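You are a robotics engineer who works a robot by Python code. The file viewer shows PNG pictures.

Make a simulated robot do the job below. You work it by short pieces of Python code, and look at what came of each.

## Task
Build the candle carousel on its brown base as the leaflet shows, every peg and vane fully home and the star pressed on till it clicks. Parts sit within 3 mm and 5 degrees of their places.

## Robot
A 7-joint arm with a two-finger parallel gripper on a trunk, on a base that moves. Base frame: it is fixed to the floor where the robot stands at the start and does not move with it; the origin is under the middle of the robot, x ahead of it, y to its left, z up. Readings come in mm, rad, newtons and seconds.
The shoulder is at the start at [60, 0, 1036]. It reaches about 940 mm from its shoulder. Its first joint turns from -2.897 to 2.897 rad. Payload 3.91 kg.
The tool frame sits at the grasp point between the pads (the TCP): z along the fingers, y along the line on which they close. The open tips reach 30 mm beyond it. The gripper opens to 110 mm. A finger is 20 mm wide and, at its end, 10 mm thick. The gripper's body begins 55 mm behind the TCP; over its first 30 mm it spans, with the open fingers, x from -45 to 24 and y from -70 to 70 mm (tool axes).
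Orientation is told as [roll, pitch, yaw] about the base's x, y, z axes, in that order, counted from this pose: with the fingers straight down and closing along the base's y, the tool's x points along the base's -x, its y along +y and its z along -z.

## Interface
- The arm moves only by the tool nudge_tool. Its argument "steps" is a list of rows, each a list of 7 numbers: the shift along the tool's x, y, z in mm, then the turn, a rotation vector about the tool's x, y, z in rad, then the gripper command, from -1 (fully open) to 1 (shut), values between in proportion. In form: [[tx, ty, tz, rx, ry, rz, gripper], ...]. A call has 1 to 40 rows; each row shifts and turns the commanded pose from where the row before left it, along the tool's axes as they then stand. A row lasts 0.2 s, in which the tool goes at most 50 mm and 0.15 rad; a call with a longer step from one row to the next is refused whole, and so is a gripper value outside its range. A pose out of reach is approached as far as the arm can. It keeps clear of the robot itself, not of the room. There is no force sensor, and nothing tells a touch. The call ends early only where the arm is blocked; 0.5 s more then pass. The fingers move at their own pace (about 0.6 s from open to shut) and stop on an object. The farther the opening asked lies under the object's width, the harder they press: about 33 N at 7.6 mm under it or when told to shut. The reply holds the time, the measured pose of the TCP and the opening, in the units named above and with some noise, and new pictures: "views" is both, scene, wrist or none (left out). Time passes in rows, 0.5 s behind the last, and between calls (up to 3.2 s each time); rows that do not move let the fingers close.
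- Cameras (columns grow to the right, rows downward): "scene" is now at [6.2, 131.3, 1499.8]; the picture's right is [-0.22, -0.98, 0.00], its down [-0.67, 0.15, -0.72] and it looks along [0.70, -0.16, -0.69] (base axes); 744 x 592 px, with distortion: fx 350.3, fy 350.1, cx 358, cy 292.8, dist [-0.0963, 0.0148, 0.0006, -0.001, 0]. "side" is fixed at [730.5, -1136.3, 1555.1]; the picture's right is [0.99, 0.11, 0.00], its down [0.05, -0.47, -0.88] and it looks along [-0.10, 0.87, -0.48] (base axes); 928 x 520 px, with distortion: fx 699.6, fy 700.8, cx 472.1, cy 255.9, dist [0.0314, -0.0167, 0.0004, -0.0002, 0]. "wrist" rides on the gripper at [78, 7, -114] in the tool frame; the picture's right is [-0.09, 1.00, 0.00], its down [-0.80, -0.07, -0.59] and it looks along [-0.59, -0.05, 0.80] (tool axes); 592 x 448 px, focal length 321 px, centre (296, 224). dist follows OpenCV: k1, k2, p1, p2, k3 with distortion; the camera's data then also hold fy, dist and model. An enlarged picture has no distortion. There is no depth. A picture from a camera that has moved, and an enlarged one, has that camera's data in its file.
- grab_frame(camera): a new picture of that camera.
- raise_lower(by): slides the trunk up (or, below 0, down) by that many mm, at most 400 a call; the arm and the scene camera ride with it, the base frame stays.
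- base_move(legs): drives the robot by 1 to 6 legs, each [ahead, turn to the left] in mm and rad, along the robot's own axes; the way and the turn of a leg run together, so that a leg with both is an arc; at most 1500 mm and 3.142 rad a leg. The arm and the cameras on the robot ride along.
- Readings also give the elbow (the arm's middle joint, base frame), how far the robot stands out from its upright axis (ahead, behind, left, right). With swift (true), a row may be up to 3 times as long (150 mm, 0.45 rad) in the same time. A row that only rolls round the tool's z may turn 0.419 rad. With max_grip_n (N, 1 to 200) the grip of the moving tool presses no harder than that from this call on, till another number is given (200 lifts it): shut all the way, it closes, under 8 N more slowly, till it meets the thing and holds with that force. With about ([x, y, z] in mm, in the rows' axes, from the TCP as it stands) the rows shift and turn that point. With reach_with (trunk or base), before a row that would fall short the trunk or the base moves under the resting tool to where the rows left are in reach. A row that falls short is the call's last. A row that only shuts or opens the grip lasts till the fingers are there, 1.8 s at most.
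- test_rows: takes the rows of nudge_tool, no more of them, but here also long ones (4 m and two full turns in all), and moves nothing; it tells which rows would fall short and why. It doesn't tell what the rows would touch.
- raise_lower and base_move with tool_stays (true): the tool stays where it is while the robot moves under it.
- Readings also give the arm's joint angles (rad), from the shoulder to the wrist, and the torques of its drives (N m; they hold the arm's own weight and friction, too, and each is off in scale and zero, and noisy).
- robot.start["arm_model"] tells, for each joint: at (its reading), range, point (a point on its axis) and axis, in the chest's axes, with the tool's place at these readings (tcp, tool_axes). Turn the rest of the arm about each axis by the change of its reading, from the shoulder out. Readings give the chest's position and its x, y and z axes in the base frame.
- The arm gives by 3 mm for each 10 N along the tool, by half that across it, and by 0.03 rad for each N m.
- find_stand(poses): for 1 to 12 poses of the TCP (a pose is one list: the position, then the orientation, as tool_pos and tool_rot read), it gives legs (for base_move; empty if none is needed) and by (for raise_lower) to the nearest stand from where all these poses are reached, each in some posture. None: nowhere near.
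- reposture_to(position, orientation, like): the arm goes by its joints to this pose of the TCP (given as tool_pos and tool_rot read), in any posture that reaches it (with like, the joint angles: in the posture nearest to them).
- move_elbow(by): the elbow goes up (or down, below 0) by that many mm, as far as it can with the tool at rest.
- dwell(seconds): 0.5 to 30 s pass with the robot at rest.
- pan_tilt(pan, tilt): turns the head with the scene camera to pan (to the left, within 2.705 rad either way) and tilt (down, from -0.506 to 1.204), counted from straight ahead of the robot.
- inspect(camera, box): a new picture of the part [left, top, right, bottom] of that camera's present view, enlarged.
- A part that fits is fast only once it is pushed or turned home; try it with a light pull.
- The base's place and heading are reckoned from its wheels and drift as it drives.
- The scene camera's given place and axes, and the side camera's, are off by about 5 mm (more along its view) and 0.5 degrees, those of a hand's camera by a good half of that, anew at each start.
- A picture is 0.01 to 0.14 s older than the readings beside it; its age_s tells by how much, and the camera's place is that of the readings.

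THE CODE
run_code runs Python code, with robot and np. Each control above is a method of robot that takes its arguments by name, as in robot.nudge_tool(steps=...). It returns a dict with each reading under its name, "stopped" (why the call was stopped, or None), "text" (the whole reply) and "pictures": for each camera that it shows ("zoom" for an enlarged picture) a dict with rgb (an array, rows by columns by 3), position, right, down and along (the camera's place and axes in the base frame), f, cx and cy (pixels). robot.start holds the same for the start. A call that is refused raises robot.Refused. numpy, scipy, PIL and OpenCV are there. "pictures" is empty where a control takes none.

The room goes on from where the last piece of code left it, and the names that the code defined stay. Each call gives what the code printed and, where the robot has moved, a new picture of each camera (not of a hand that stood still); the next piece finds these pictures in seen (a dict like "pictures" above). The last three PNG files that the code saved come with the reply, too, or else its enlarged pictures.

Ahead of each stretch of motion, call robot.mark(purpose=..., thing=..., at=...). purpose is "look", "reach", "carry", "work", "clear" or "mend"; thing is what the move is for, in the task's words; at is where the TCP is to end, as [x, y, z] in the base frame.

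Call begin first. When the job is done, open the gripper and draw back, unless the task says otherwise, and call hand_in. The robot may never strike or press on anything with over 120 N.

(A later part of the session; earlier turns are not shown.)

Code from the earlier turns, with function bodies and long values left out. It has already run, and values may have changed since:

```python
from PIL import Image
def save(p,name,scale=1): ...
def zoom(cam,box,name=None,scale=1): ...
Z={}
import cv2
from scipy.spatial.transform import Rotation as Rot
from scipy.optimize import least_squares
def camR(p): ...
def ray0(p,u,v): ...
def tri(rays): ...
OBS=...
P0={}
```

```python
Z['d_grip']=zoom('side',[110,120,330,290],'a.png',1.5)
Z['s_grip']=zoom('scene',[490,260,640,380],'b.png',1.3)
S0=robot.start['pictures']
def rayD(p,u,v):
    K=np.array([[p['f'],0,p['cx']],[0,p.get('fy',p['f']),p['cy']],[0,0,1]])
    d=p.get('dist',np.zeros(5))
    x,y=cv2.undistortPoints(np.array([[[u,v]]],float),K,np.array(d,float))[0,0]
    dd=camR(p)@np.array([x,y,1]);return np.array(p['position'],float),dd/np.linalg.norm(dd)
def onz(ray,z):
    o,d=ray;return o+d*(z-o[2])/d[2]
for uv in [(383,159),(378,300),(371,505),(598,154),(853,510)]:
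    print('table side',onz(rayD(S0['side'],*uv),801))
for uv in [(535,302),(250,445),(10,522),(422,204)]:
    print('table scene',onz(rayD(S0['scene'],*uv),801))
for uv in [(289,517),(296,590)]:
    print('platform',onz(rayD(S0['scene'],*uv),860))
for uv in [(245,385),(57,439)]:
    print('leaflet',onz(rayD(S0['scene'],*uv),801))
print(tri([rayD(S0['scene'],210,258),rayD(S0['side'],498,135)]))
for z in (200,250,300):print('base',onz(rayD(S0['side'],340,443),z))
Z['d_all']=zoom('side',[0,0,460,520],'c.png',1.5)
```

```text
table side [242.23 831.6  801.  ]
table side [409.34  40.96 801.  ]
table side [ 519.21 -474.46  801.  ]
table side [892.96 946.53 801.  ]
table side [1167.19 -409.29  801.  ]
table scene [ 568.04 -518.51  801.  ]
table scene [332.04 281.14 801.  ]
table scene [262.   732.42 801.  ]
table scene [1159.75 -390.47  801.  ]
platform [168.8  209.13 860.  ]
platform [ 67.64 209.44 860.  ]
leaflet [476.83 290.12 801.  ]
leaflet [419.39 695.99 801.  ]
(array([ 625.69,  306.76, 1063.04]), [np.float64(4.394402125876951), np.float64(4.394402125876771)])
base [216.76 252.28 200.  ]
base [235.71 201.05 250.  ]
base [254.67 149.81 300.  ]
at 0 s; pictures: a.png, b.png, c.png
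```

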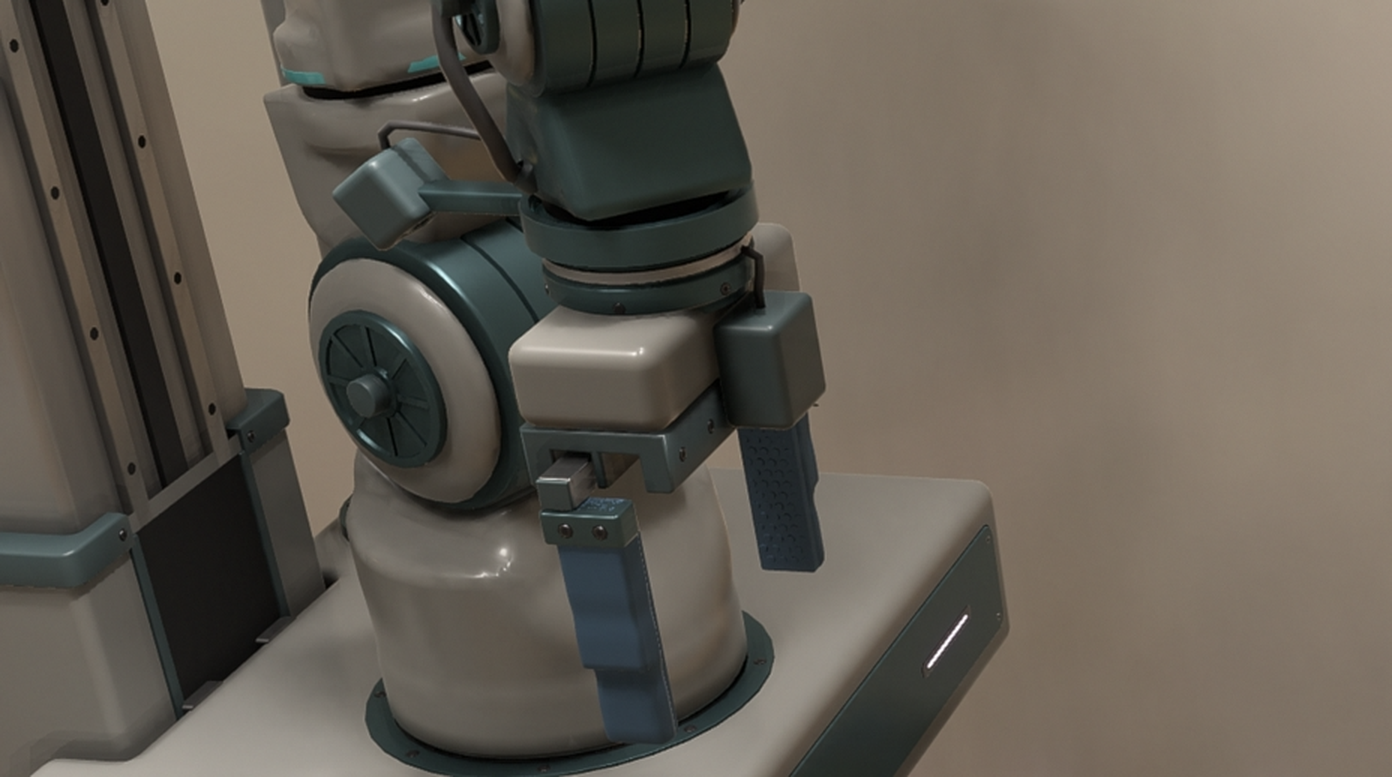

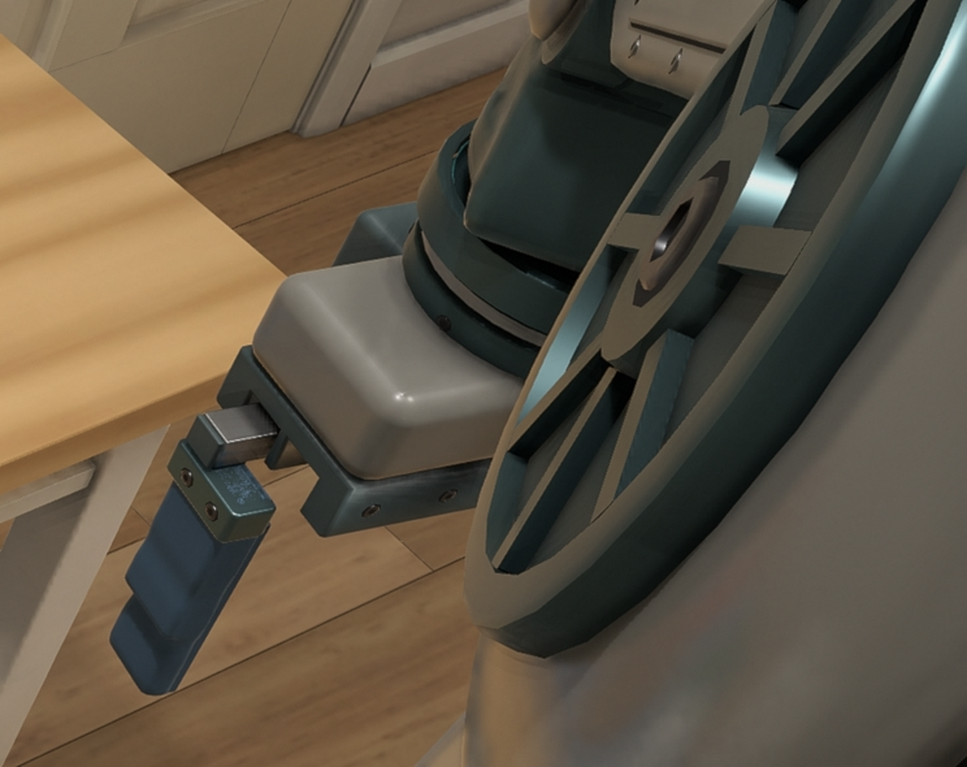

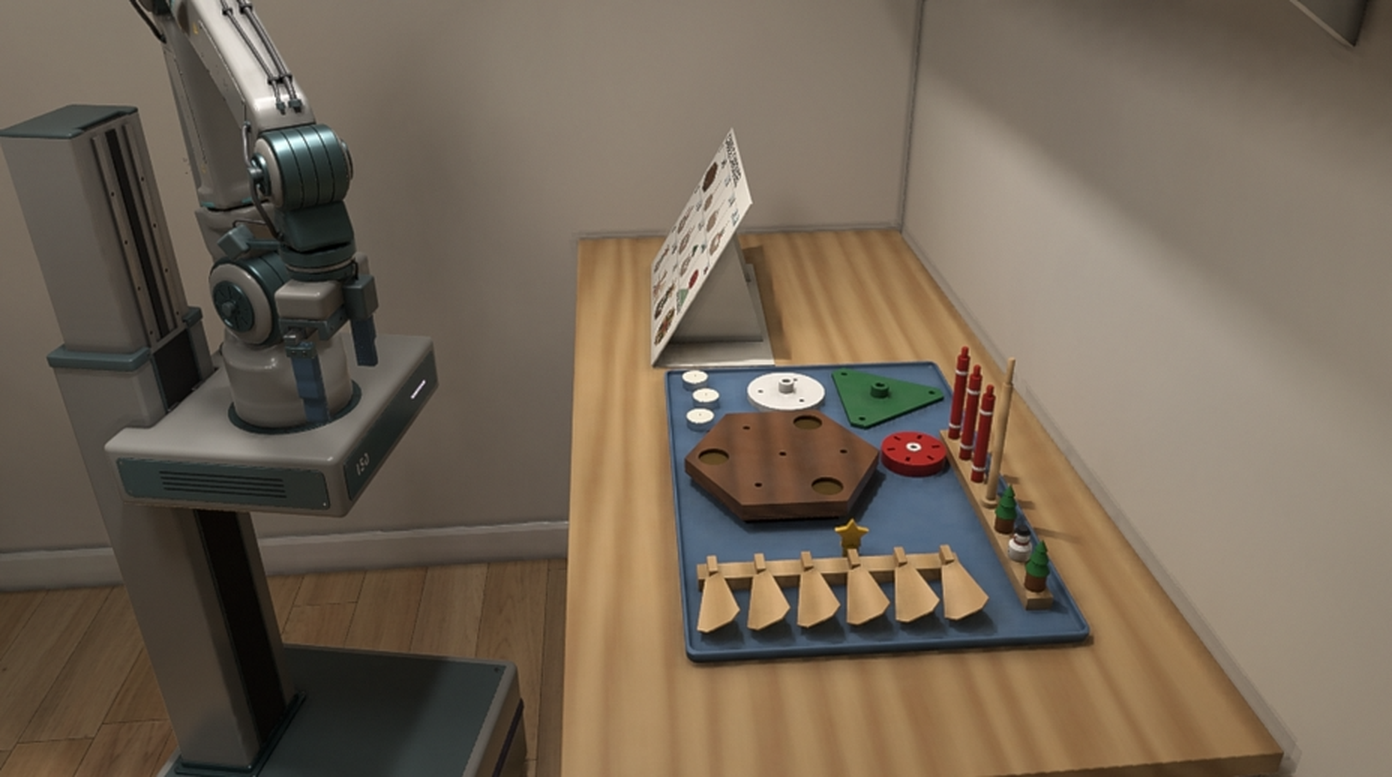

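```python
np.set_printoptions(precision=4,suppress=True,linewidth=150)
for i in range(4):
    r=robot.grab_frame(camera='wrist'); p=r['pictures']['wrist']
    print(r.keys() if i==0 else '',p['position'],p['right'],p['down'],p['along'],p['f'],p['age_s'])
print(r['text'])
n_=np.array([0.978,0.207,0])
print('leg foot',tri([rayD(S0['scene'],466,425),rayD(S0['wrist'],238,130)]))
print('shelf corner',tri([rayD(S0['scene'],481,384),rayD(S0['wrist'],224,171)]))
Z['s_under']=zoom('scene',[250,330,540,560],'a.png',1.4)
Z['w0']=zoom('wrist',[0,0,592,448],'b.png',1.8)
Z['d_mob']=zoom('side',[90,400,400,520],'c.png',1.2)
```

```text
dict_keys(['stopped', 'text', 'taken', 'pictures']) [ 179.  -230.4 1178.7] [ 0.0889  0.996  -0.0007] [ 0.8011 -0.0711  0.5942] [ 0.5919 -0.0533 -0.8043] 320.6 0.024
 [ 179.  -230.4 1178.7] [ 0.0889  0.996  -0.0007] [ 0.8011 -0.0711  0.5942] [ 0.5919 -0.0533 -0.8043] 320.6 0.024
 [ 179.  -230.4 1178.7] [ 0.0889  0.996  -0.0007] [ 0.8011 -0.0711  0.5942] [ 0.5919 -0.0533 -0.8043] 320.6 0.024
 [ 179.  -230.4 1178.7] [ 0.0889  0.996  -0.0007] [ 0.8011 -0.0711  0.5942] [ 0.5919 -0.0533 -0.8043] 320.6 0.024
taken
leg foot (array([ 564.5141, -473.8706,   60.6274]), [np.float64(3.8659373280379725), np.float64(3.865937328038168)])
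shelf corner (array([ 577.6685, -469.9125,  364.3247]), [np.float64(1.8653206125884965), np.float64(1.8653206125882704)])
at 0 s; pictures: a.png, b.png, c.png
```

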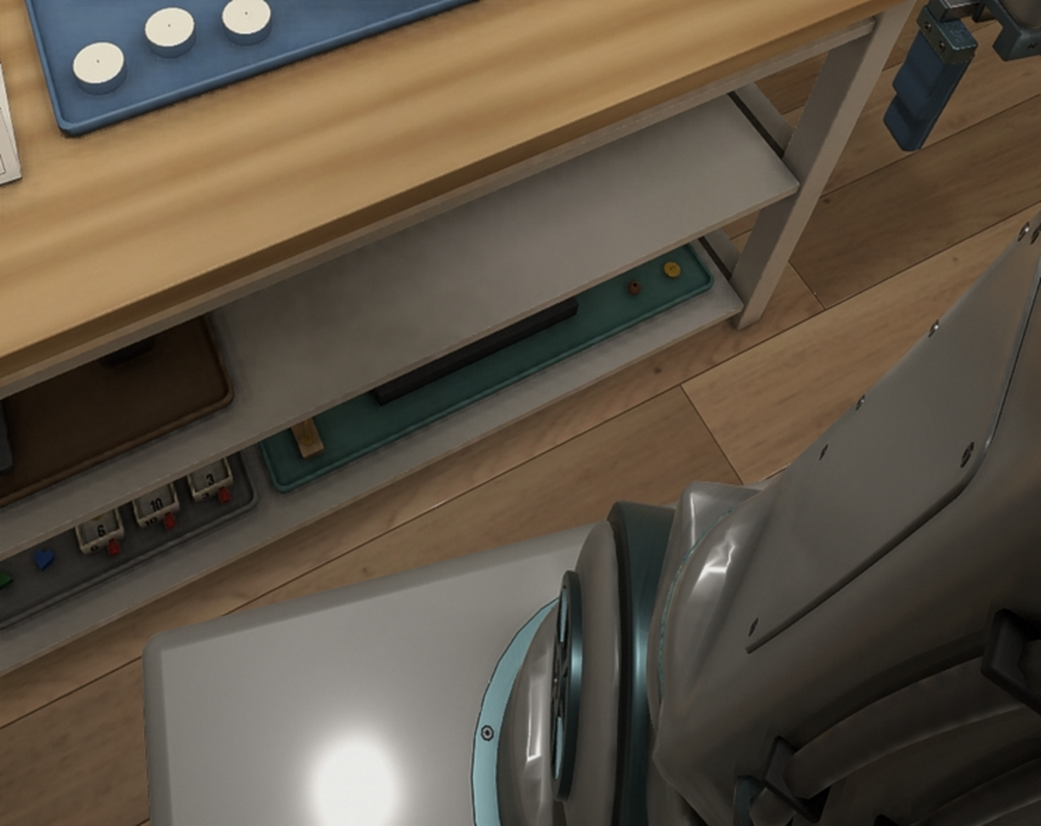

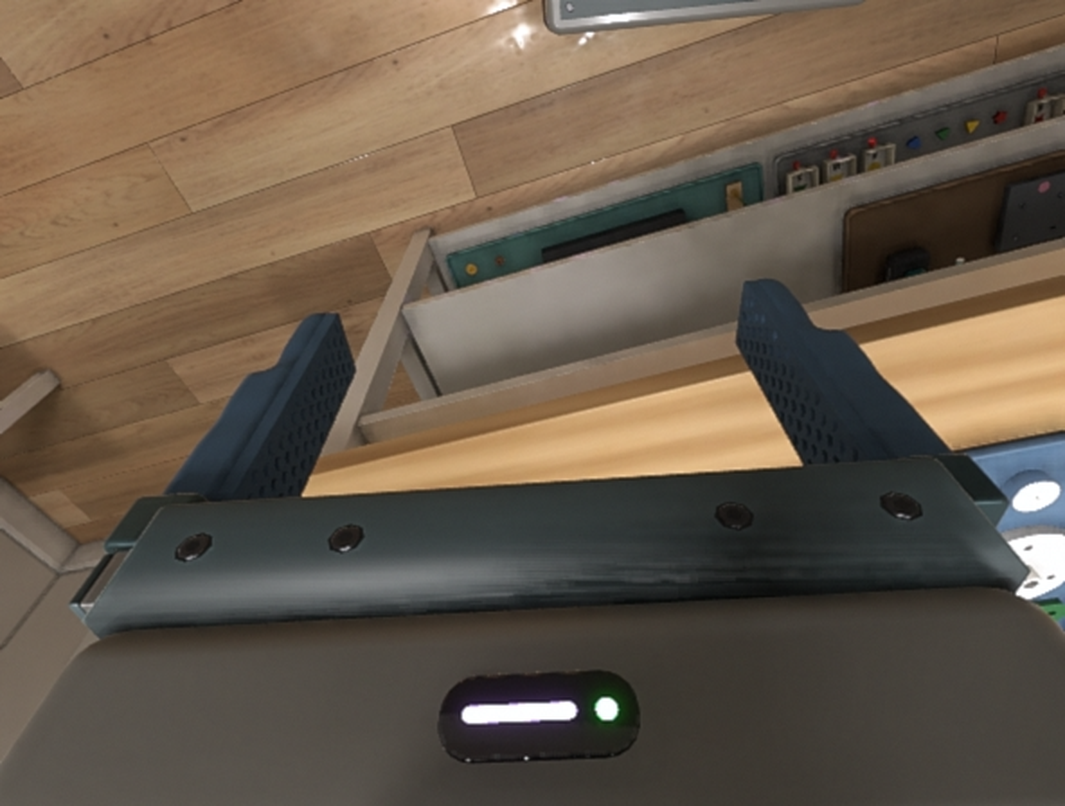

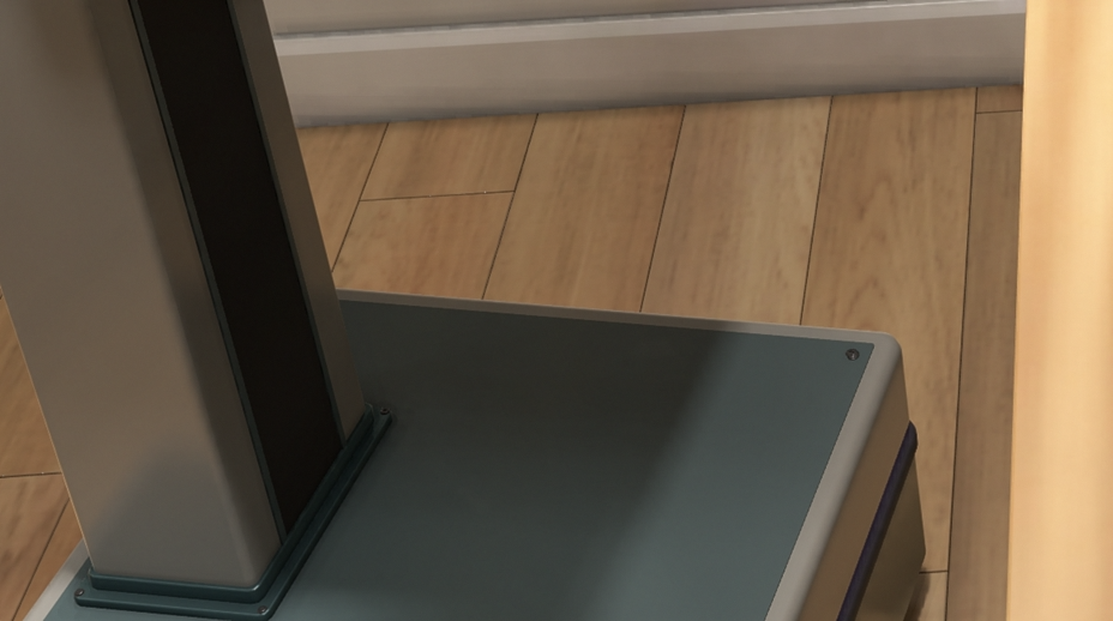

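```python
np.set_printoptions(precision=2,suppress=True,linewidth=160)
R0=np.diag([-1.,1,-1])
def R_from(rpy): return Rot.from_euler('xyz',rpy).as_matrix()@R0
def rpy_from(R): return Rot.from_matrix(R@R0).as_euler('xyz')
def proj0(p,X):
    X=np.atleast_2d(X); c=(X-np.array(p['position']))@camR(p)
    return np.c_[p['f']*c[:,0]/c[:,2]+p['cx'],p['f']*c[:,1]/c[:,2]+p['cy']]
def hand_boxes(w):
    B=[]
    for s in (1,-1):
        a,b=sorted([s*w/2,s*(w/2+10)]);B.append(('tip',(-10,a,3),(10,b,30)))
        a,b=sorted([s*w/2,s*(w/2+15)]);B.append(('fing',(-12,a,-55),(12,b,3)))
    B.append(('body',(-24,-max(58,w/2+15),-105),(24,max(58,w/2+15),-55)))
    B.append(('box',(-45,-20,-105),(-24,20,-58)))
    B.append(('ring',(-38,-38,-240),(38,38,-105)))
    B.append(('cam',(62,-12,-142),(104,26,-102)))
    B.append(('brk',(30,-5,-132),(70,18,-115)))
    return B
def box_edges(a,b):
    c=np.array([[x,y,z] for x in (a[0],b[0]) for y in (a[1],b[1]) for z in (a[2],b[2])],float)
    E=[(i,j) for i in range(8) for j in range(i) if bin(i^j).count('1')==1]
    return c,E
def overlay_hand(p,pos,R,w,name,scale=1.5,proj=proj0):
    im=cv2.resize(p['rgb'],None,fx=scale,fy=scale,interpolation=cv2.INTER_CUBIC)
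    for n,a,b in hand_boxes(w):
        c,E=box_edges(a,b); uv=proj(p,c@R.T+pos)*scale
        for i,j in E: cv2.line(im,tuple(int(x) for x in uv[i]),tuple(int(x) for x in uv[j]),(255,255,0),1,cv2.LINE_AA)
    Image.fromarray(im).save(name)
overlay_hand(Z['d_grip'],np.array([256.9,-238.2,1065]),R0,110,'a.png')
overlay_hand(Z['s_grip'],np.array([256.9,-238.2,1065]),R0,110,'b.png',1.3)
AM=robot.start['arm_model']
def fk(q):
    R=np.eye(3);t=np.zeros(3);pts=[]
    for i in range(7):
        a=np.array(AM['axis'][i]);a=a/np.linalg.norm(a);p=np.array(AM['point'][i])
        pts.append(R@p+t)
        Ri=Rot.from_rotvec(a*(q[i]-AM['at'][i])).as_matrix()
        t=R@(p-Ri@p)+t;R=R@Ri
    return R@np.array(AM['tcp'])+t,R@np.array(AM['tool_axes']).T,np.array(pts)
print(fk(np.zeros(7)))
```

```text
(array([ 60.02,   0.01, 935.02]), array([[ 1., -0.,  0.],
       [ 0.,  1., -0.],
       [-0.,  0.,  1.]]), array([[  60.  ,    0.  , -159.9 ],
       [  60.  ,    0.  ,    0.1 ],
       [  60.02,   -0.06,  114.05],
       [  97.79,   -0.03,  380.05],
       [  60.01,   -0.  ,  492.05],
       [  59.98,    0.02,  730.02],
       [  60.  ,    0.02,  800.02]]))
at 0 s; pictures: a.png, b.png
```

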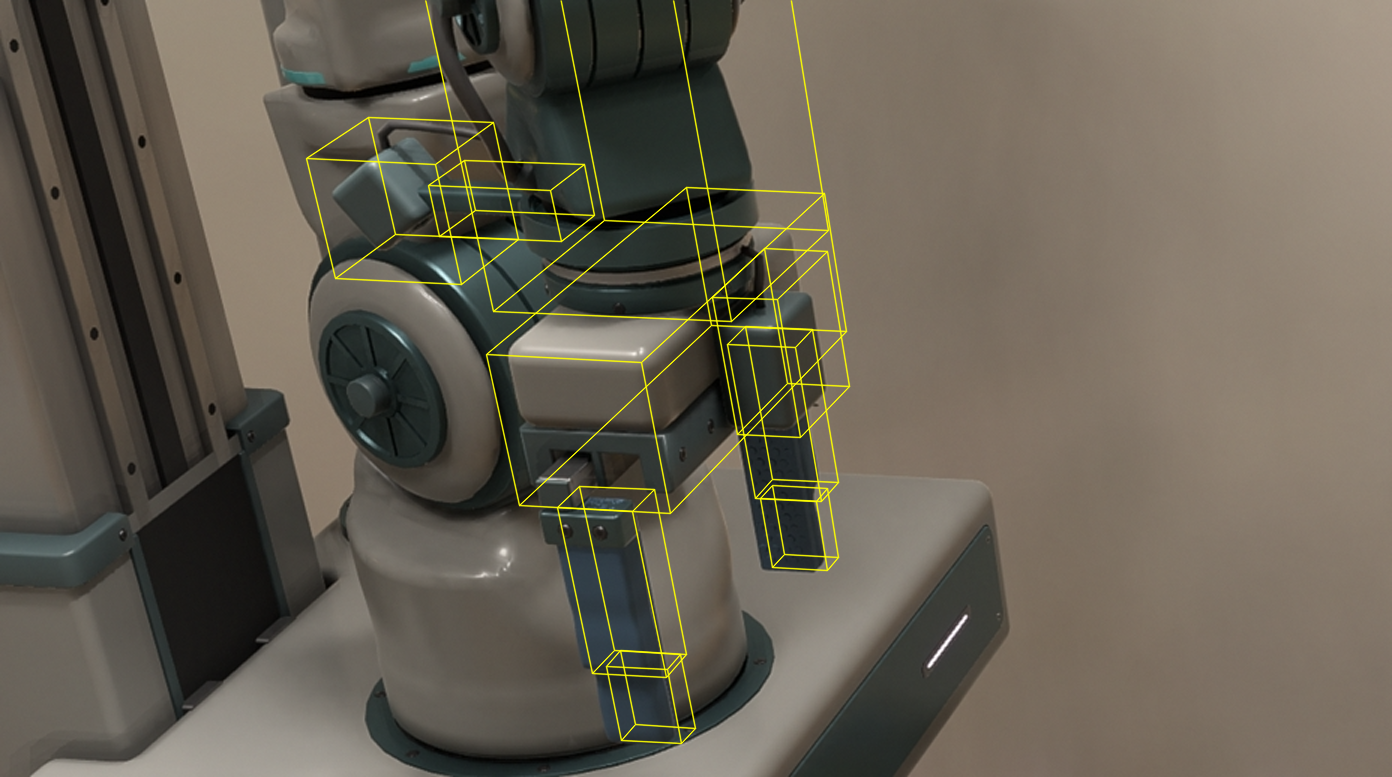

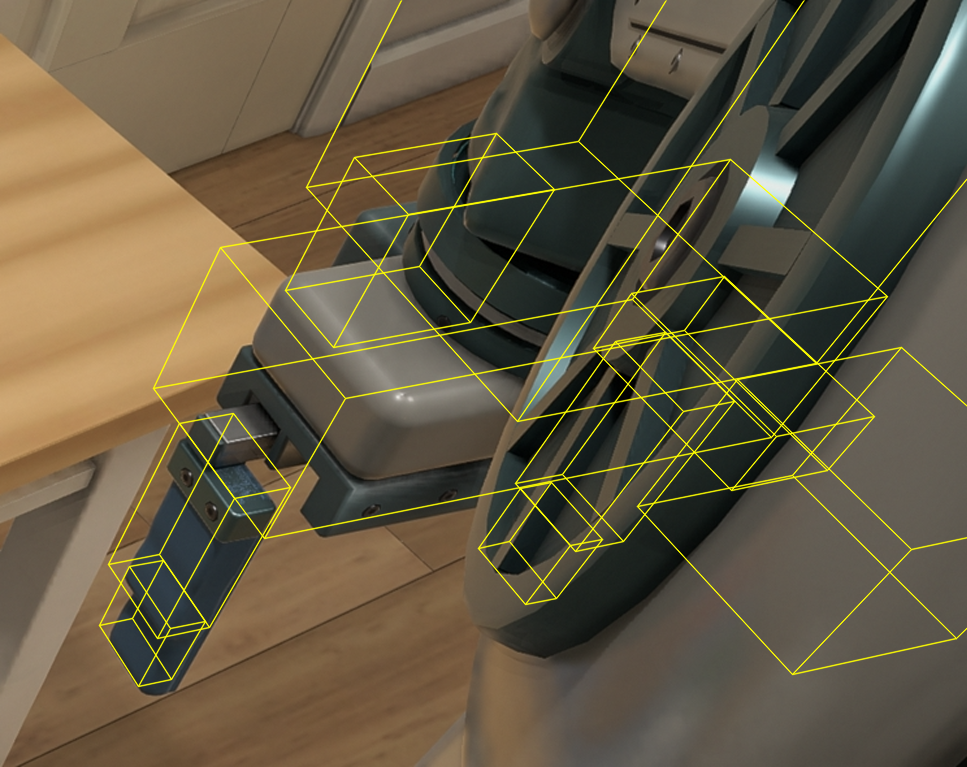

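```python
from scipy.ndimage import map_coordinates, gaussian_filter, gaussian_filter1d
CAL={'scene':np.zeros(6),'side':np.zeros(6),'wrist':np.zeros(6),'odo':np.zeros(3)}
EPOCH=0
for k,p in Z.items():
    p['cam']={'s':'scene','d':'side','w':'wrist'}[k[0]];p['epoch']=0;p['name']=k
def pose(p,cal=None):
    cal=cal or CAL
    if 'Rn' not in p: p['Rn']=camR(p)
    Rn=p['Rn'];c=cal[p['cam']]
    R=Rn@Rot.from_rotvec(c[3:]*1e-3).as_matrix();o=np.array(p['position'])+Rn@c[:3]
    if p['epoch']==0 and p['cam']!='side' and EPOCH>0:
        Q=Rot.from_rotvec([0,0,cal['odo'][2]*1e-3]).as_matrix();R=Q@R;o=Q@o+np.r_[cal['odo'][:2],0]
    return o,R
def proj(p,X,cal=None):
    o,R=pose(p,cal);c=(np.atleast_2d(X)-o)@R
    return np.c_[p['f']*c[:,0]/c[:,2]+p['cx'],p['f']*c[:,1]/c[:,2]+p['cy']]
def ray(p,u,v):
    o,R=pose(p);d=R@np.array([(u-p['cx'])/p['f'],(v-p['cy'])/p['f'],1.]);return o,d/np.linalg.norm(d)
def fimg(p):
    if 'fl' not in p: p['fl']=gaussian_filter(p['rgb'].astype(np.float32),(0.7,0.7,0))
    return p['fl']
def edge_search(p,uv,nr,L,pol=0):
    """uv: Nx2 (edge convention), nr: Nx2 unit normals; returns offsets and strength"""
    im=fimg(p);s=np.arange(-L,L+1e-6,0.25)
    pts=uv[:,None,:]+nr[:,None,:]*s[None,:,None]-0.5
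    prof=np.stack([map_coordinates(im[...,c],[pts[...,1],pts[...,0]],order=1,mode='nearest') for c in range(3)],-1)
    g=gaussian_filter1d(prof,2.5,axis=1,order=1,mode='nearest')*4
    m=np.linalg.norm(g,axis=2)
    if pol: m=m*(np.sign(g.sum(2))==pol)
    i=np.clip(m.argmax(1),1,len(s)-2);ar=np.arange(len(uv))
    a,b,c=m[ar,i-1],m[ar,i],m[ar,i+1]
    off=s[i]+0.25*np.clip(0.5*(a-c)/np.minimum(a-2*b+c,-1e-9),-1,1)
    H,W=im.shape[:2]
    ok=(uv[:,0]>L+1)&(uv[:,0]<W-L-1)&(uv[:,1]>L+1)&(uv[:,1]<H-L-1)&(i>1)&(i<len(s)-2)
    return off,b*ok
def circ(C,r,th,nrm=None):
    if nrm is None: e1,e2=np.array([1.,0,0]),np.array([0,1.,0])
    else:
        e1=np.cross([0,1.,0],nrm);e1/=np.linalg.norm(e1);e2=np.cross(nrm,e1)
    return C+r*(np.outer(np.cos(th),e1)+np.outer(np.sin(th),e2))
def fit_circle(p,C,r,L=(6,3,2),pol=0,th=None,fixr=False,minstr=2.0):
    C=np.array(C,float)
    if th is None: th=np.linspace(0,2*np.pi,72,endpoint=False)
    for Li in L:
        uv=proj(p,circ(C,r,th));t=proj(p,circ(C,r,th+1e-3))-uv
        nr=np.c_[t[:,1],-t[:,0]];nr/=np.linalg.norm(nr,axis=1)[:,None]
        nr*=np.sign(((uv-proj(p,C))*nr).sum(1))[:,None]
        off,st=edge_search(p,uv,nr,Li,pol);ok=st>minstr
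        if ok.sum()<8: return None
        E=uv+nr*off[:,None]
        def res(x): return ((proj(p,circ(C+[x[0],x[1],0],r if fixr else x[2],th))-E)*nr).sum(1)[ok]
        so=least_squares(res,[0,0,r],loss='cauchy',f_scale=0.4)
        C=C+[so.x[0],so.x[1],0];r=r if fixr else so.x[2]
    e=res([0,0,r])
    return dict(C=C,r=r,uv=proj(p,C)[0],mad=np.median(abs(e)),inl=(abs(e)<0.8).sum()/len(th),E=E[ok])
RAD={'c0':4.7,'hA':4.7,'hB':4.7,'hC':4.7,'w1':20,'w2':20,'w3':20,'hub':8.8,'pl':6.6,'pl1':4,'pl2':4,'pl3':4,'rf':7,'rfA':5,'rfB':5,'rfC':5}
OB=[]  # (landmark, picture, uv, sigma px)
for k,ob in OBS.items():
    for n,u,v in ob:
        p=Z[n];uv=np.array([u+.5,v+.5])/1.5;sg=1.0
        if k in RAD:
            f=fit_circle(p,onz(ray(p,*uv),P0[k][2]),RAD[k],L=(4,3,2),pol=-1 if k=='hub' else (0 if k[0]=='w' else 1))
            print(k,n,f['uv']-uv,round(f['r'],2),round(f['mad'],2),round(f['inl'],2))
            uv=f['uv'];sg=0.25
        if k in('rk2','rk3','k1','k6','ca3') or k.endswith('sh') or k.endswith('top'): sg=2.0
        if k=='rk2': continue
        OB.append((k,p,uv,sg))
```

```text
c0 s_base [-0.01 -0.09] 4.58 0.03 1.0
c0 d_base [-0.06  0.12] 4.64 0.06 1.0
hA s_base [0.08 0.16] 4.57 0.07 1.0
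hA d_base [-0.03  0.2 ] 4.63 0.05 1.0
hB s_base [-0.22  0.16] 4.59 0.03 1.0
hB d_base [-0.24 -0.09] 4.65 0.04 1.0
hC s_base [-0.06  0.22] 4.6 0.03 1.0
hC d_base [-0.34  0.42] 4.62 0.05 1.0
w1 s_base [-0.17 -0.28] 19.21 0.08 1.0
w1 d_base [-0.43 -0.48] 19.39 0.07 1.0
w2 s_base [-0.45 -0.43] 19.19 0.08 1.0
w2 d_base [-0.43 -0.61] 19.36 0.1 1.0
w3 s_base [-0.28 -0.2 ] 19.19 0.06 1.0
w3 d_base [-0.37 -0.15] 19.37 0.08 1.0
hub s_base [-0.19 -0.8 ] 9.0 0.06 1.0
hub d_rack [-0.03 -0.4 ] 9.02 0.04 1.0
pl s_left [-0.17  0.41] 6.27 0.09 1.0
pl d_left [-0.31  0.18] 6.17 0.24 1.0
pl1 s_left [-0.11 -0.03] 3.81 0.04 1.0
pl1 d_left [-0.04  0.14] 3.82 0.07 1.0
pl2 s_left [-0.17  0.06] 3.82 0.05 1.0
pl2 d_left [-0.34  0.01] 3.8 0.09 1.0
pl3 s_left [-0.07  0.12] 3.82 0.08 1.0
pl3 d_left [0.21 0.04] 3.67 0.12 0.83
rf s_left [-0.33  0.01] 6.6 0.12 1.0
rf d_left [0.2  0.36] 6.58 0.22 1.0
rfA s_left [ 0.09 -0.02] 4.87 0.09 1.0
rfA d_left [ 0.05 -0.33] 4.9 0.14 1.0
rfB s_left [-0.16  0.11] 4.89 0.09 1.0
rfB d_left [-0.24 -0.05] 4.94 0.13 1.0
rfC s_left [-0.23  0.21] 4.88 0.12 0.9
rfC d_left [-0.24  0.05] 4.91 0.13 1.0
at 0 s; pictures: none, as the robot has not moved
```

```python
robot.mark(purpose='reach',thing='the spindle in its rack (stand square to the table)',at=[453,-167,1065])
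r=robot.base_move(legs=[[155,0.2]])
print(r['text'])
EPOCH=1
LAST=r
for i in range(2):
    p=robot.grab_frame(camera='wrist')['pictures']['wrist'];print(p['position'],p['along'].round(4)*100)
```

```text
time: 1.6
tool_pos: [457.4, -167.0, 1063.8]
tool_rot: [-0.002, 0.0, 0.198]
gripper_width: 110.1
joint angles: [0.37, -0.143, -0.466, 2.239, -0.075, 1.03, -0.794]
joint torques: [-0.18, -7.1, 0.51, -8.95, 0.08, -0.11, 0.02]
elbow: [193.3, 12.8, 1420.1]
trunk travel left (down, up): [-481.0, 129.0]
robot x, y, heading: [158.0, 16.6, 0.196]
stands out: [314.0, 254.0, 258.0, 308.0]
chest position: [158.4, 16.2, 1035.0]
chest axes: [[0.9808, 0.1949, -0.0003], [-0.1949, 0.9808, 0.0], [0.0003, 0.0001, 1.0]]
head pan, tilt: [-0.222, 0.764]
[ 379.1 -175.1 1179.2] [ 59.14   6.39 -80.38]
[ 379.1 -175.1 1179.2] [ 59.14   6.39 -80.38]
at 2 s; pictures: scene, wrist, side
```

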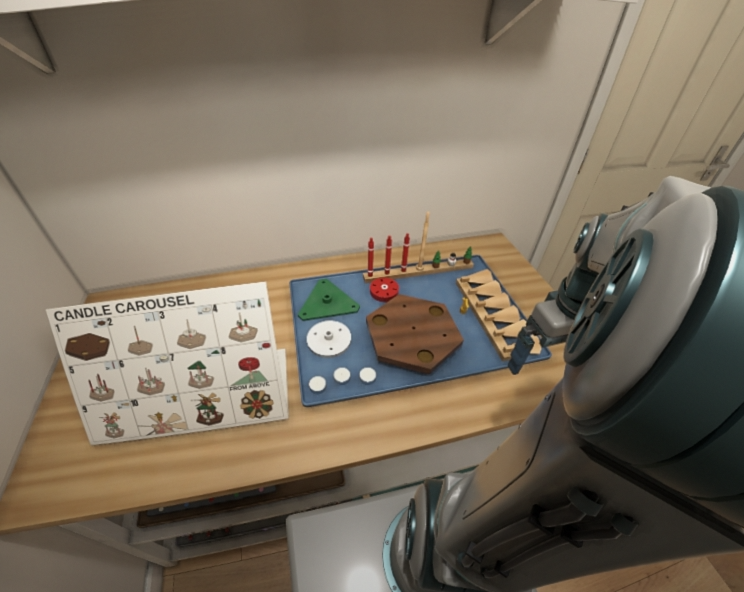

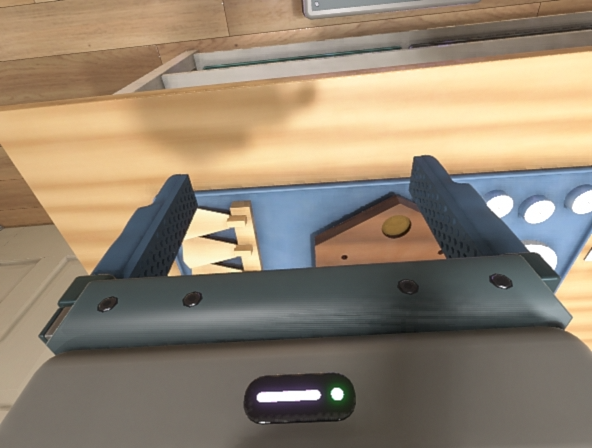

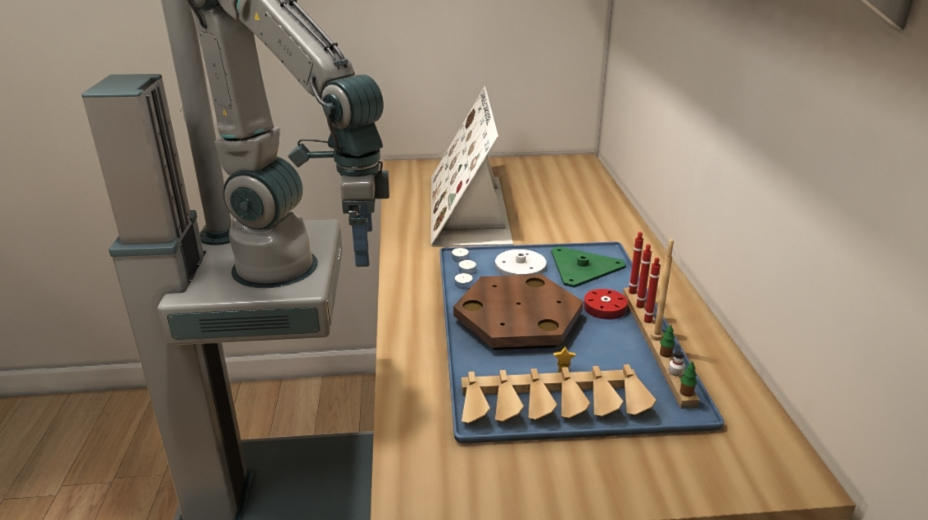

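```python
def zoom(cam,box,name=None,scale=1,key=None):
    r=robot.inspect(camera=cam,box=[int(round(b)) for b in box])
    z=r['pictures']['zoom'];z['cam']=cam;z['epoch']=EPOCH;z['name']=key or cam
    if name: save(z,name,scale)
    if key: Z[key]=z
    return z
print(seen['scene']['position'],seen['scene']['along']*100,seen['wrist']['position'])
zoom('scene',[205,295,275,350],'a.png',1.5)
zoom('scene',[175,380,285,440],'b.png',1.5)
zoom('scene',[90,352,230,402],'c.png',1.5)
zoom('scene',[350,280,474,378],key='s1_base');zoom('scene',[290,268,414,366],key='s1_left');zoom('scene',[355,205,479,303],key='s1_rack')
zoom('scene',[435,255,559,353],key='s1_vane');zoom('scene',[290,315,414,413],key='s1_cand')
zoom('wrist',[305,180,425,270],key='w1_base');zoom('wrist',[175,185,275,280],key='w1_vane');zoom('wrist',[470,170,592,262],key='w1_cand')
0
```

```text
[ 138.7  146.3 1499.8] [ 72.16  -1.89 -69.21] [ 379.1 -175.1 1179.2]
at 2 s; pictures: a.png, b.png, c.png
```

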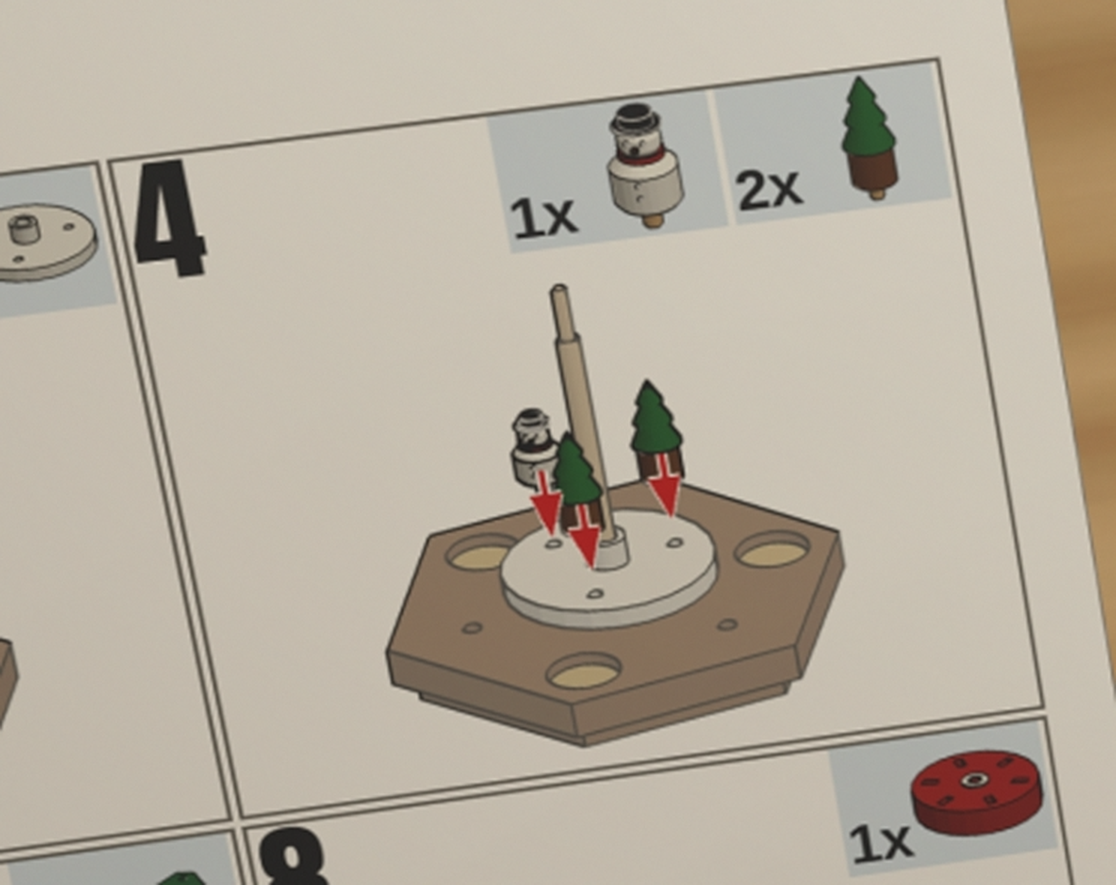

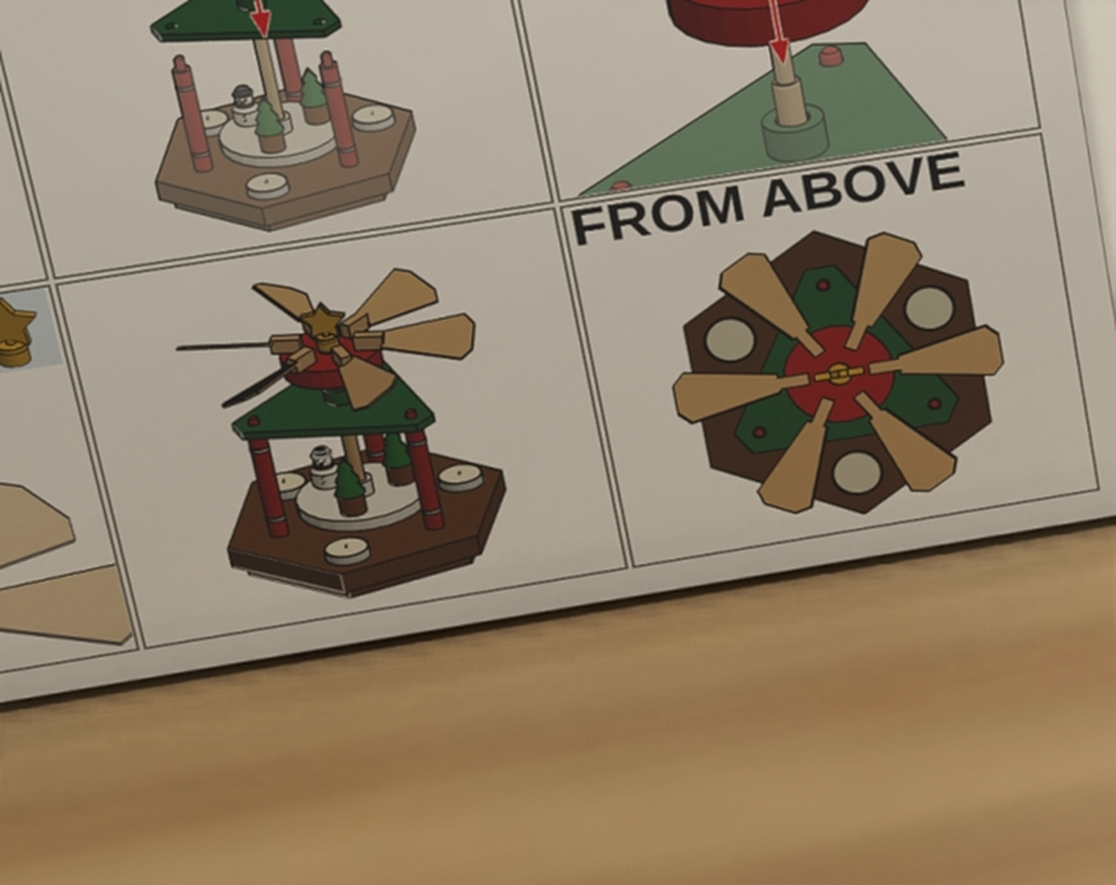

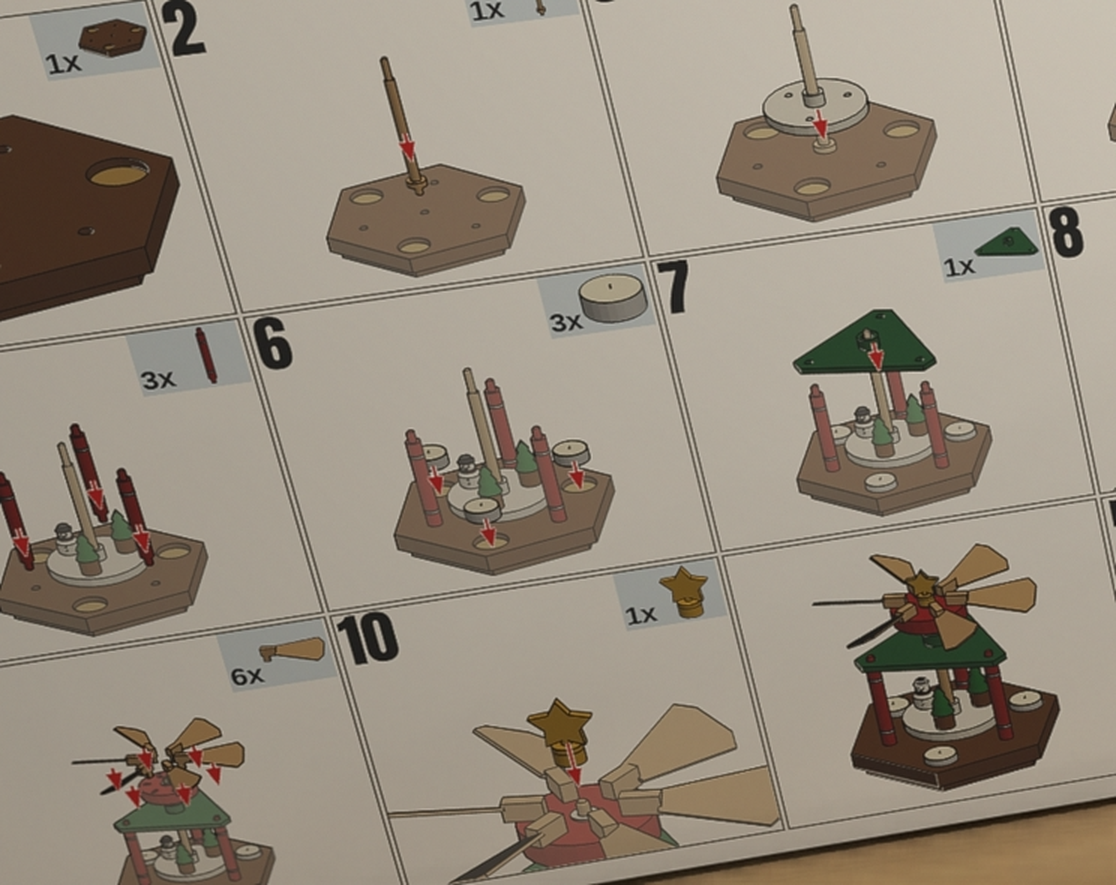

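```python
LM={k:v.copy() for k,v in P0.items() if k!='rk2'}
def show(p,name,scale=1.5,pts=None,curves=(),crop=None):
    im=p['rgb']; x0=y0=0
    if crop is not None:
        x0,y0,x1,y1=[int(c) for c in crop];x0=max(x0,0);y0=max(y0,0);im=im[y0:y1,x0:x1]
    im=cv2.resize(im,None,fx=scale,fy=scale,interpolation=cv2.INTER_CUBIC)
    T=lambda uv:((np.atleast_2d(uv)-[x0,y0])*scale-0.5)
    for k,X in (pts or {}).items():
        uv=T(proj(p,X) if len(X)==3 else X)[0]
        if -50<uv[0]<im.shape[1]+50 and -50<uv[1]<im.shape[0]+50:
            cv2.circle(im,(int(uv[0]*16),int(uv[1]*16)),2*16,(0,255,255),1,cv2.LINE_AA,4)
            cv2.putText(im,str(k),(int(uv[0])+5,int(uv[1])-5),0,0.45,(0,255,255),1,cv2.LINE_AA)
    for c in curves:
        col=(0,255,255)
        if isinstance(c,tuple): c,col=c
        uv=T(proj(p,c))
        cv2.polylines(im,[(uv*16).astype(np.int32)],False,col,1,cv2.LINE_AA,4)
    Image.fromarray(im).save(name);return im
show(Z['w1_base'],'a.png',1.6,LM);show(Z['w1_vane'],'b.png',1.6,LM);show(Z['s1_base'],'c.png',1.5,LM)
```

```text
at 2 s; pictures: a.png, b.png, c.png
```

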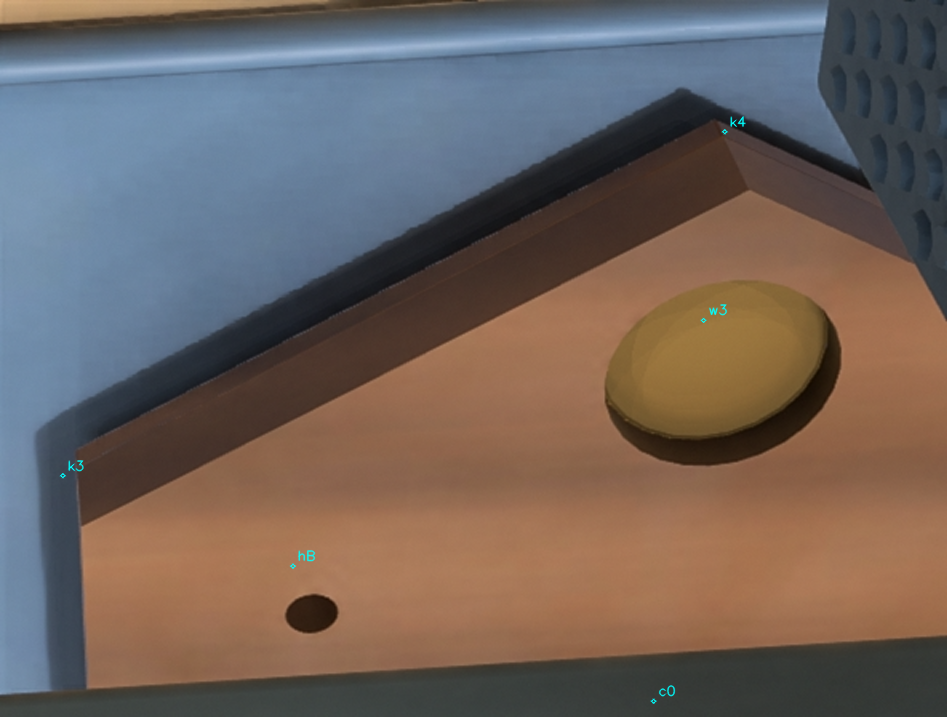

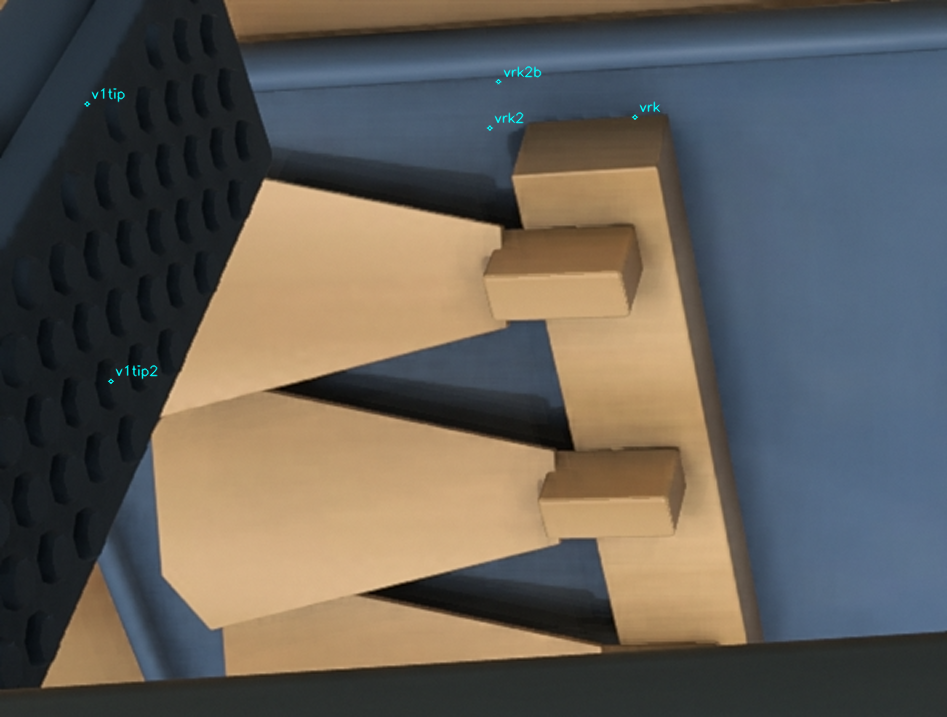

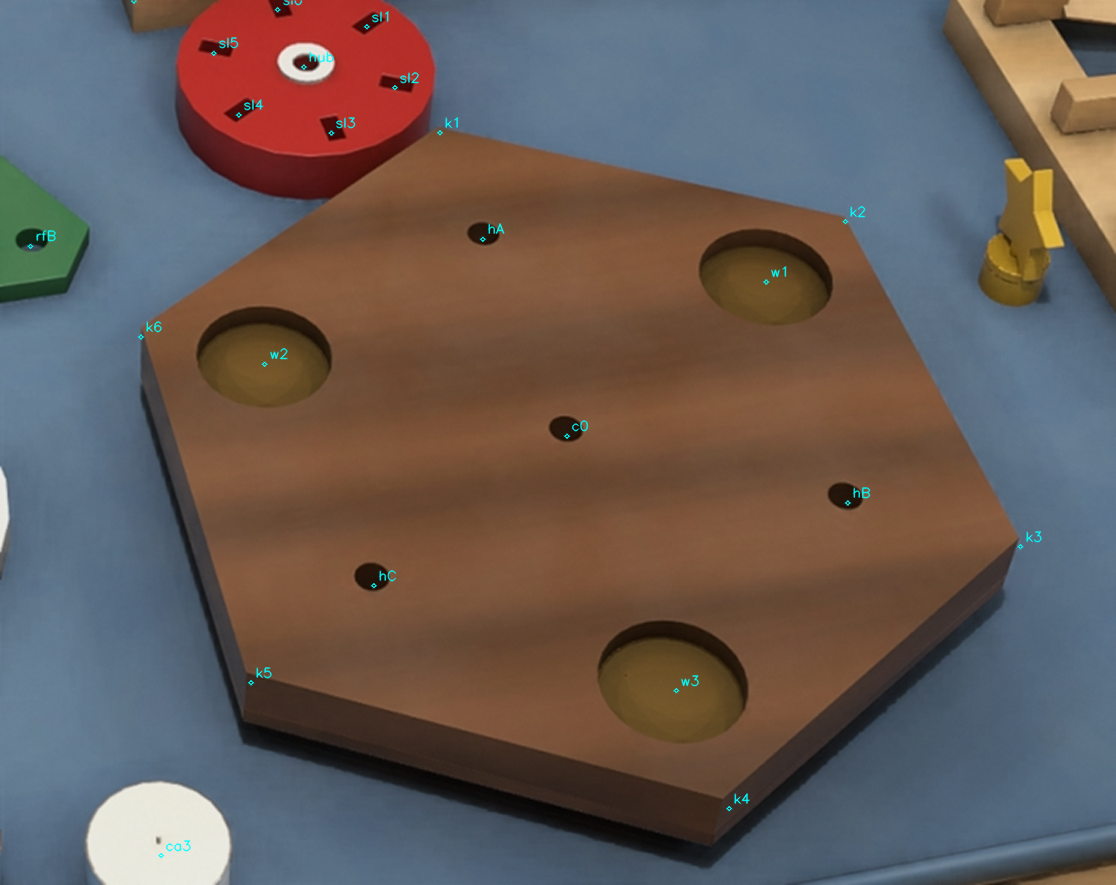

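```python
a=zoom('wrist',[110,160,230,290],key='w1_fl');b=zoom('wrist',[390,140,510,270],key='w1_fr')
Image.fromarray(np.hstack([a['rgb'],b['rgb']])).resize((1776,672),Image.LANCZOS).save('a.png')
zoom('side',[285,135,440,275],'b.png',1.5,key='d1_grip')
zoom('scene',[490,285,614,383],'c.png',1.5,key='s1_grip')
print(a['f'],b['f'])
```

```text
1104.7 1104.7
at 2 s; pictures: a.png, b.png, c.png
```

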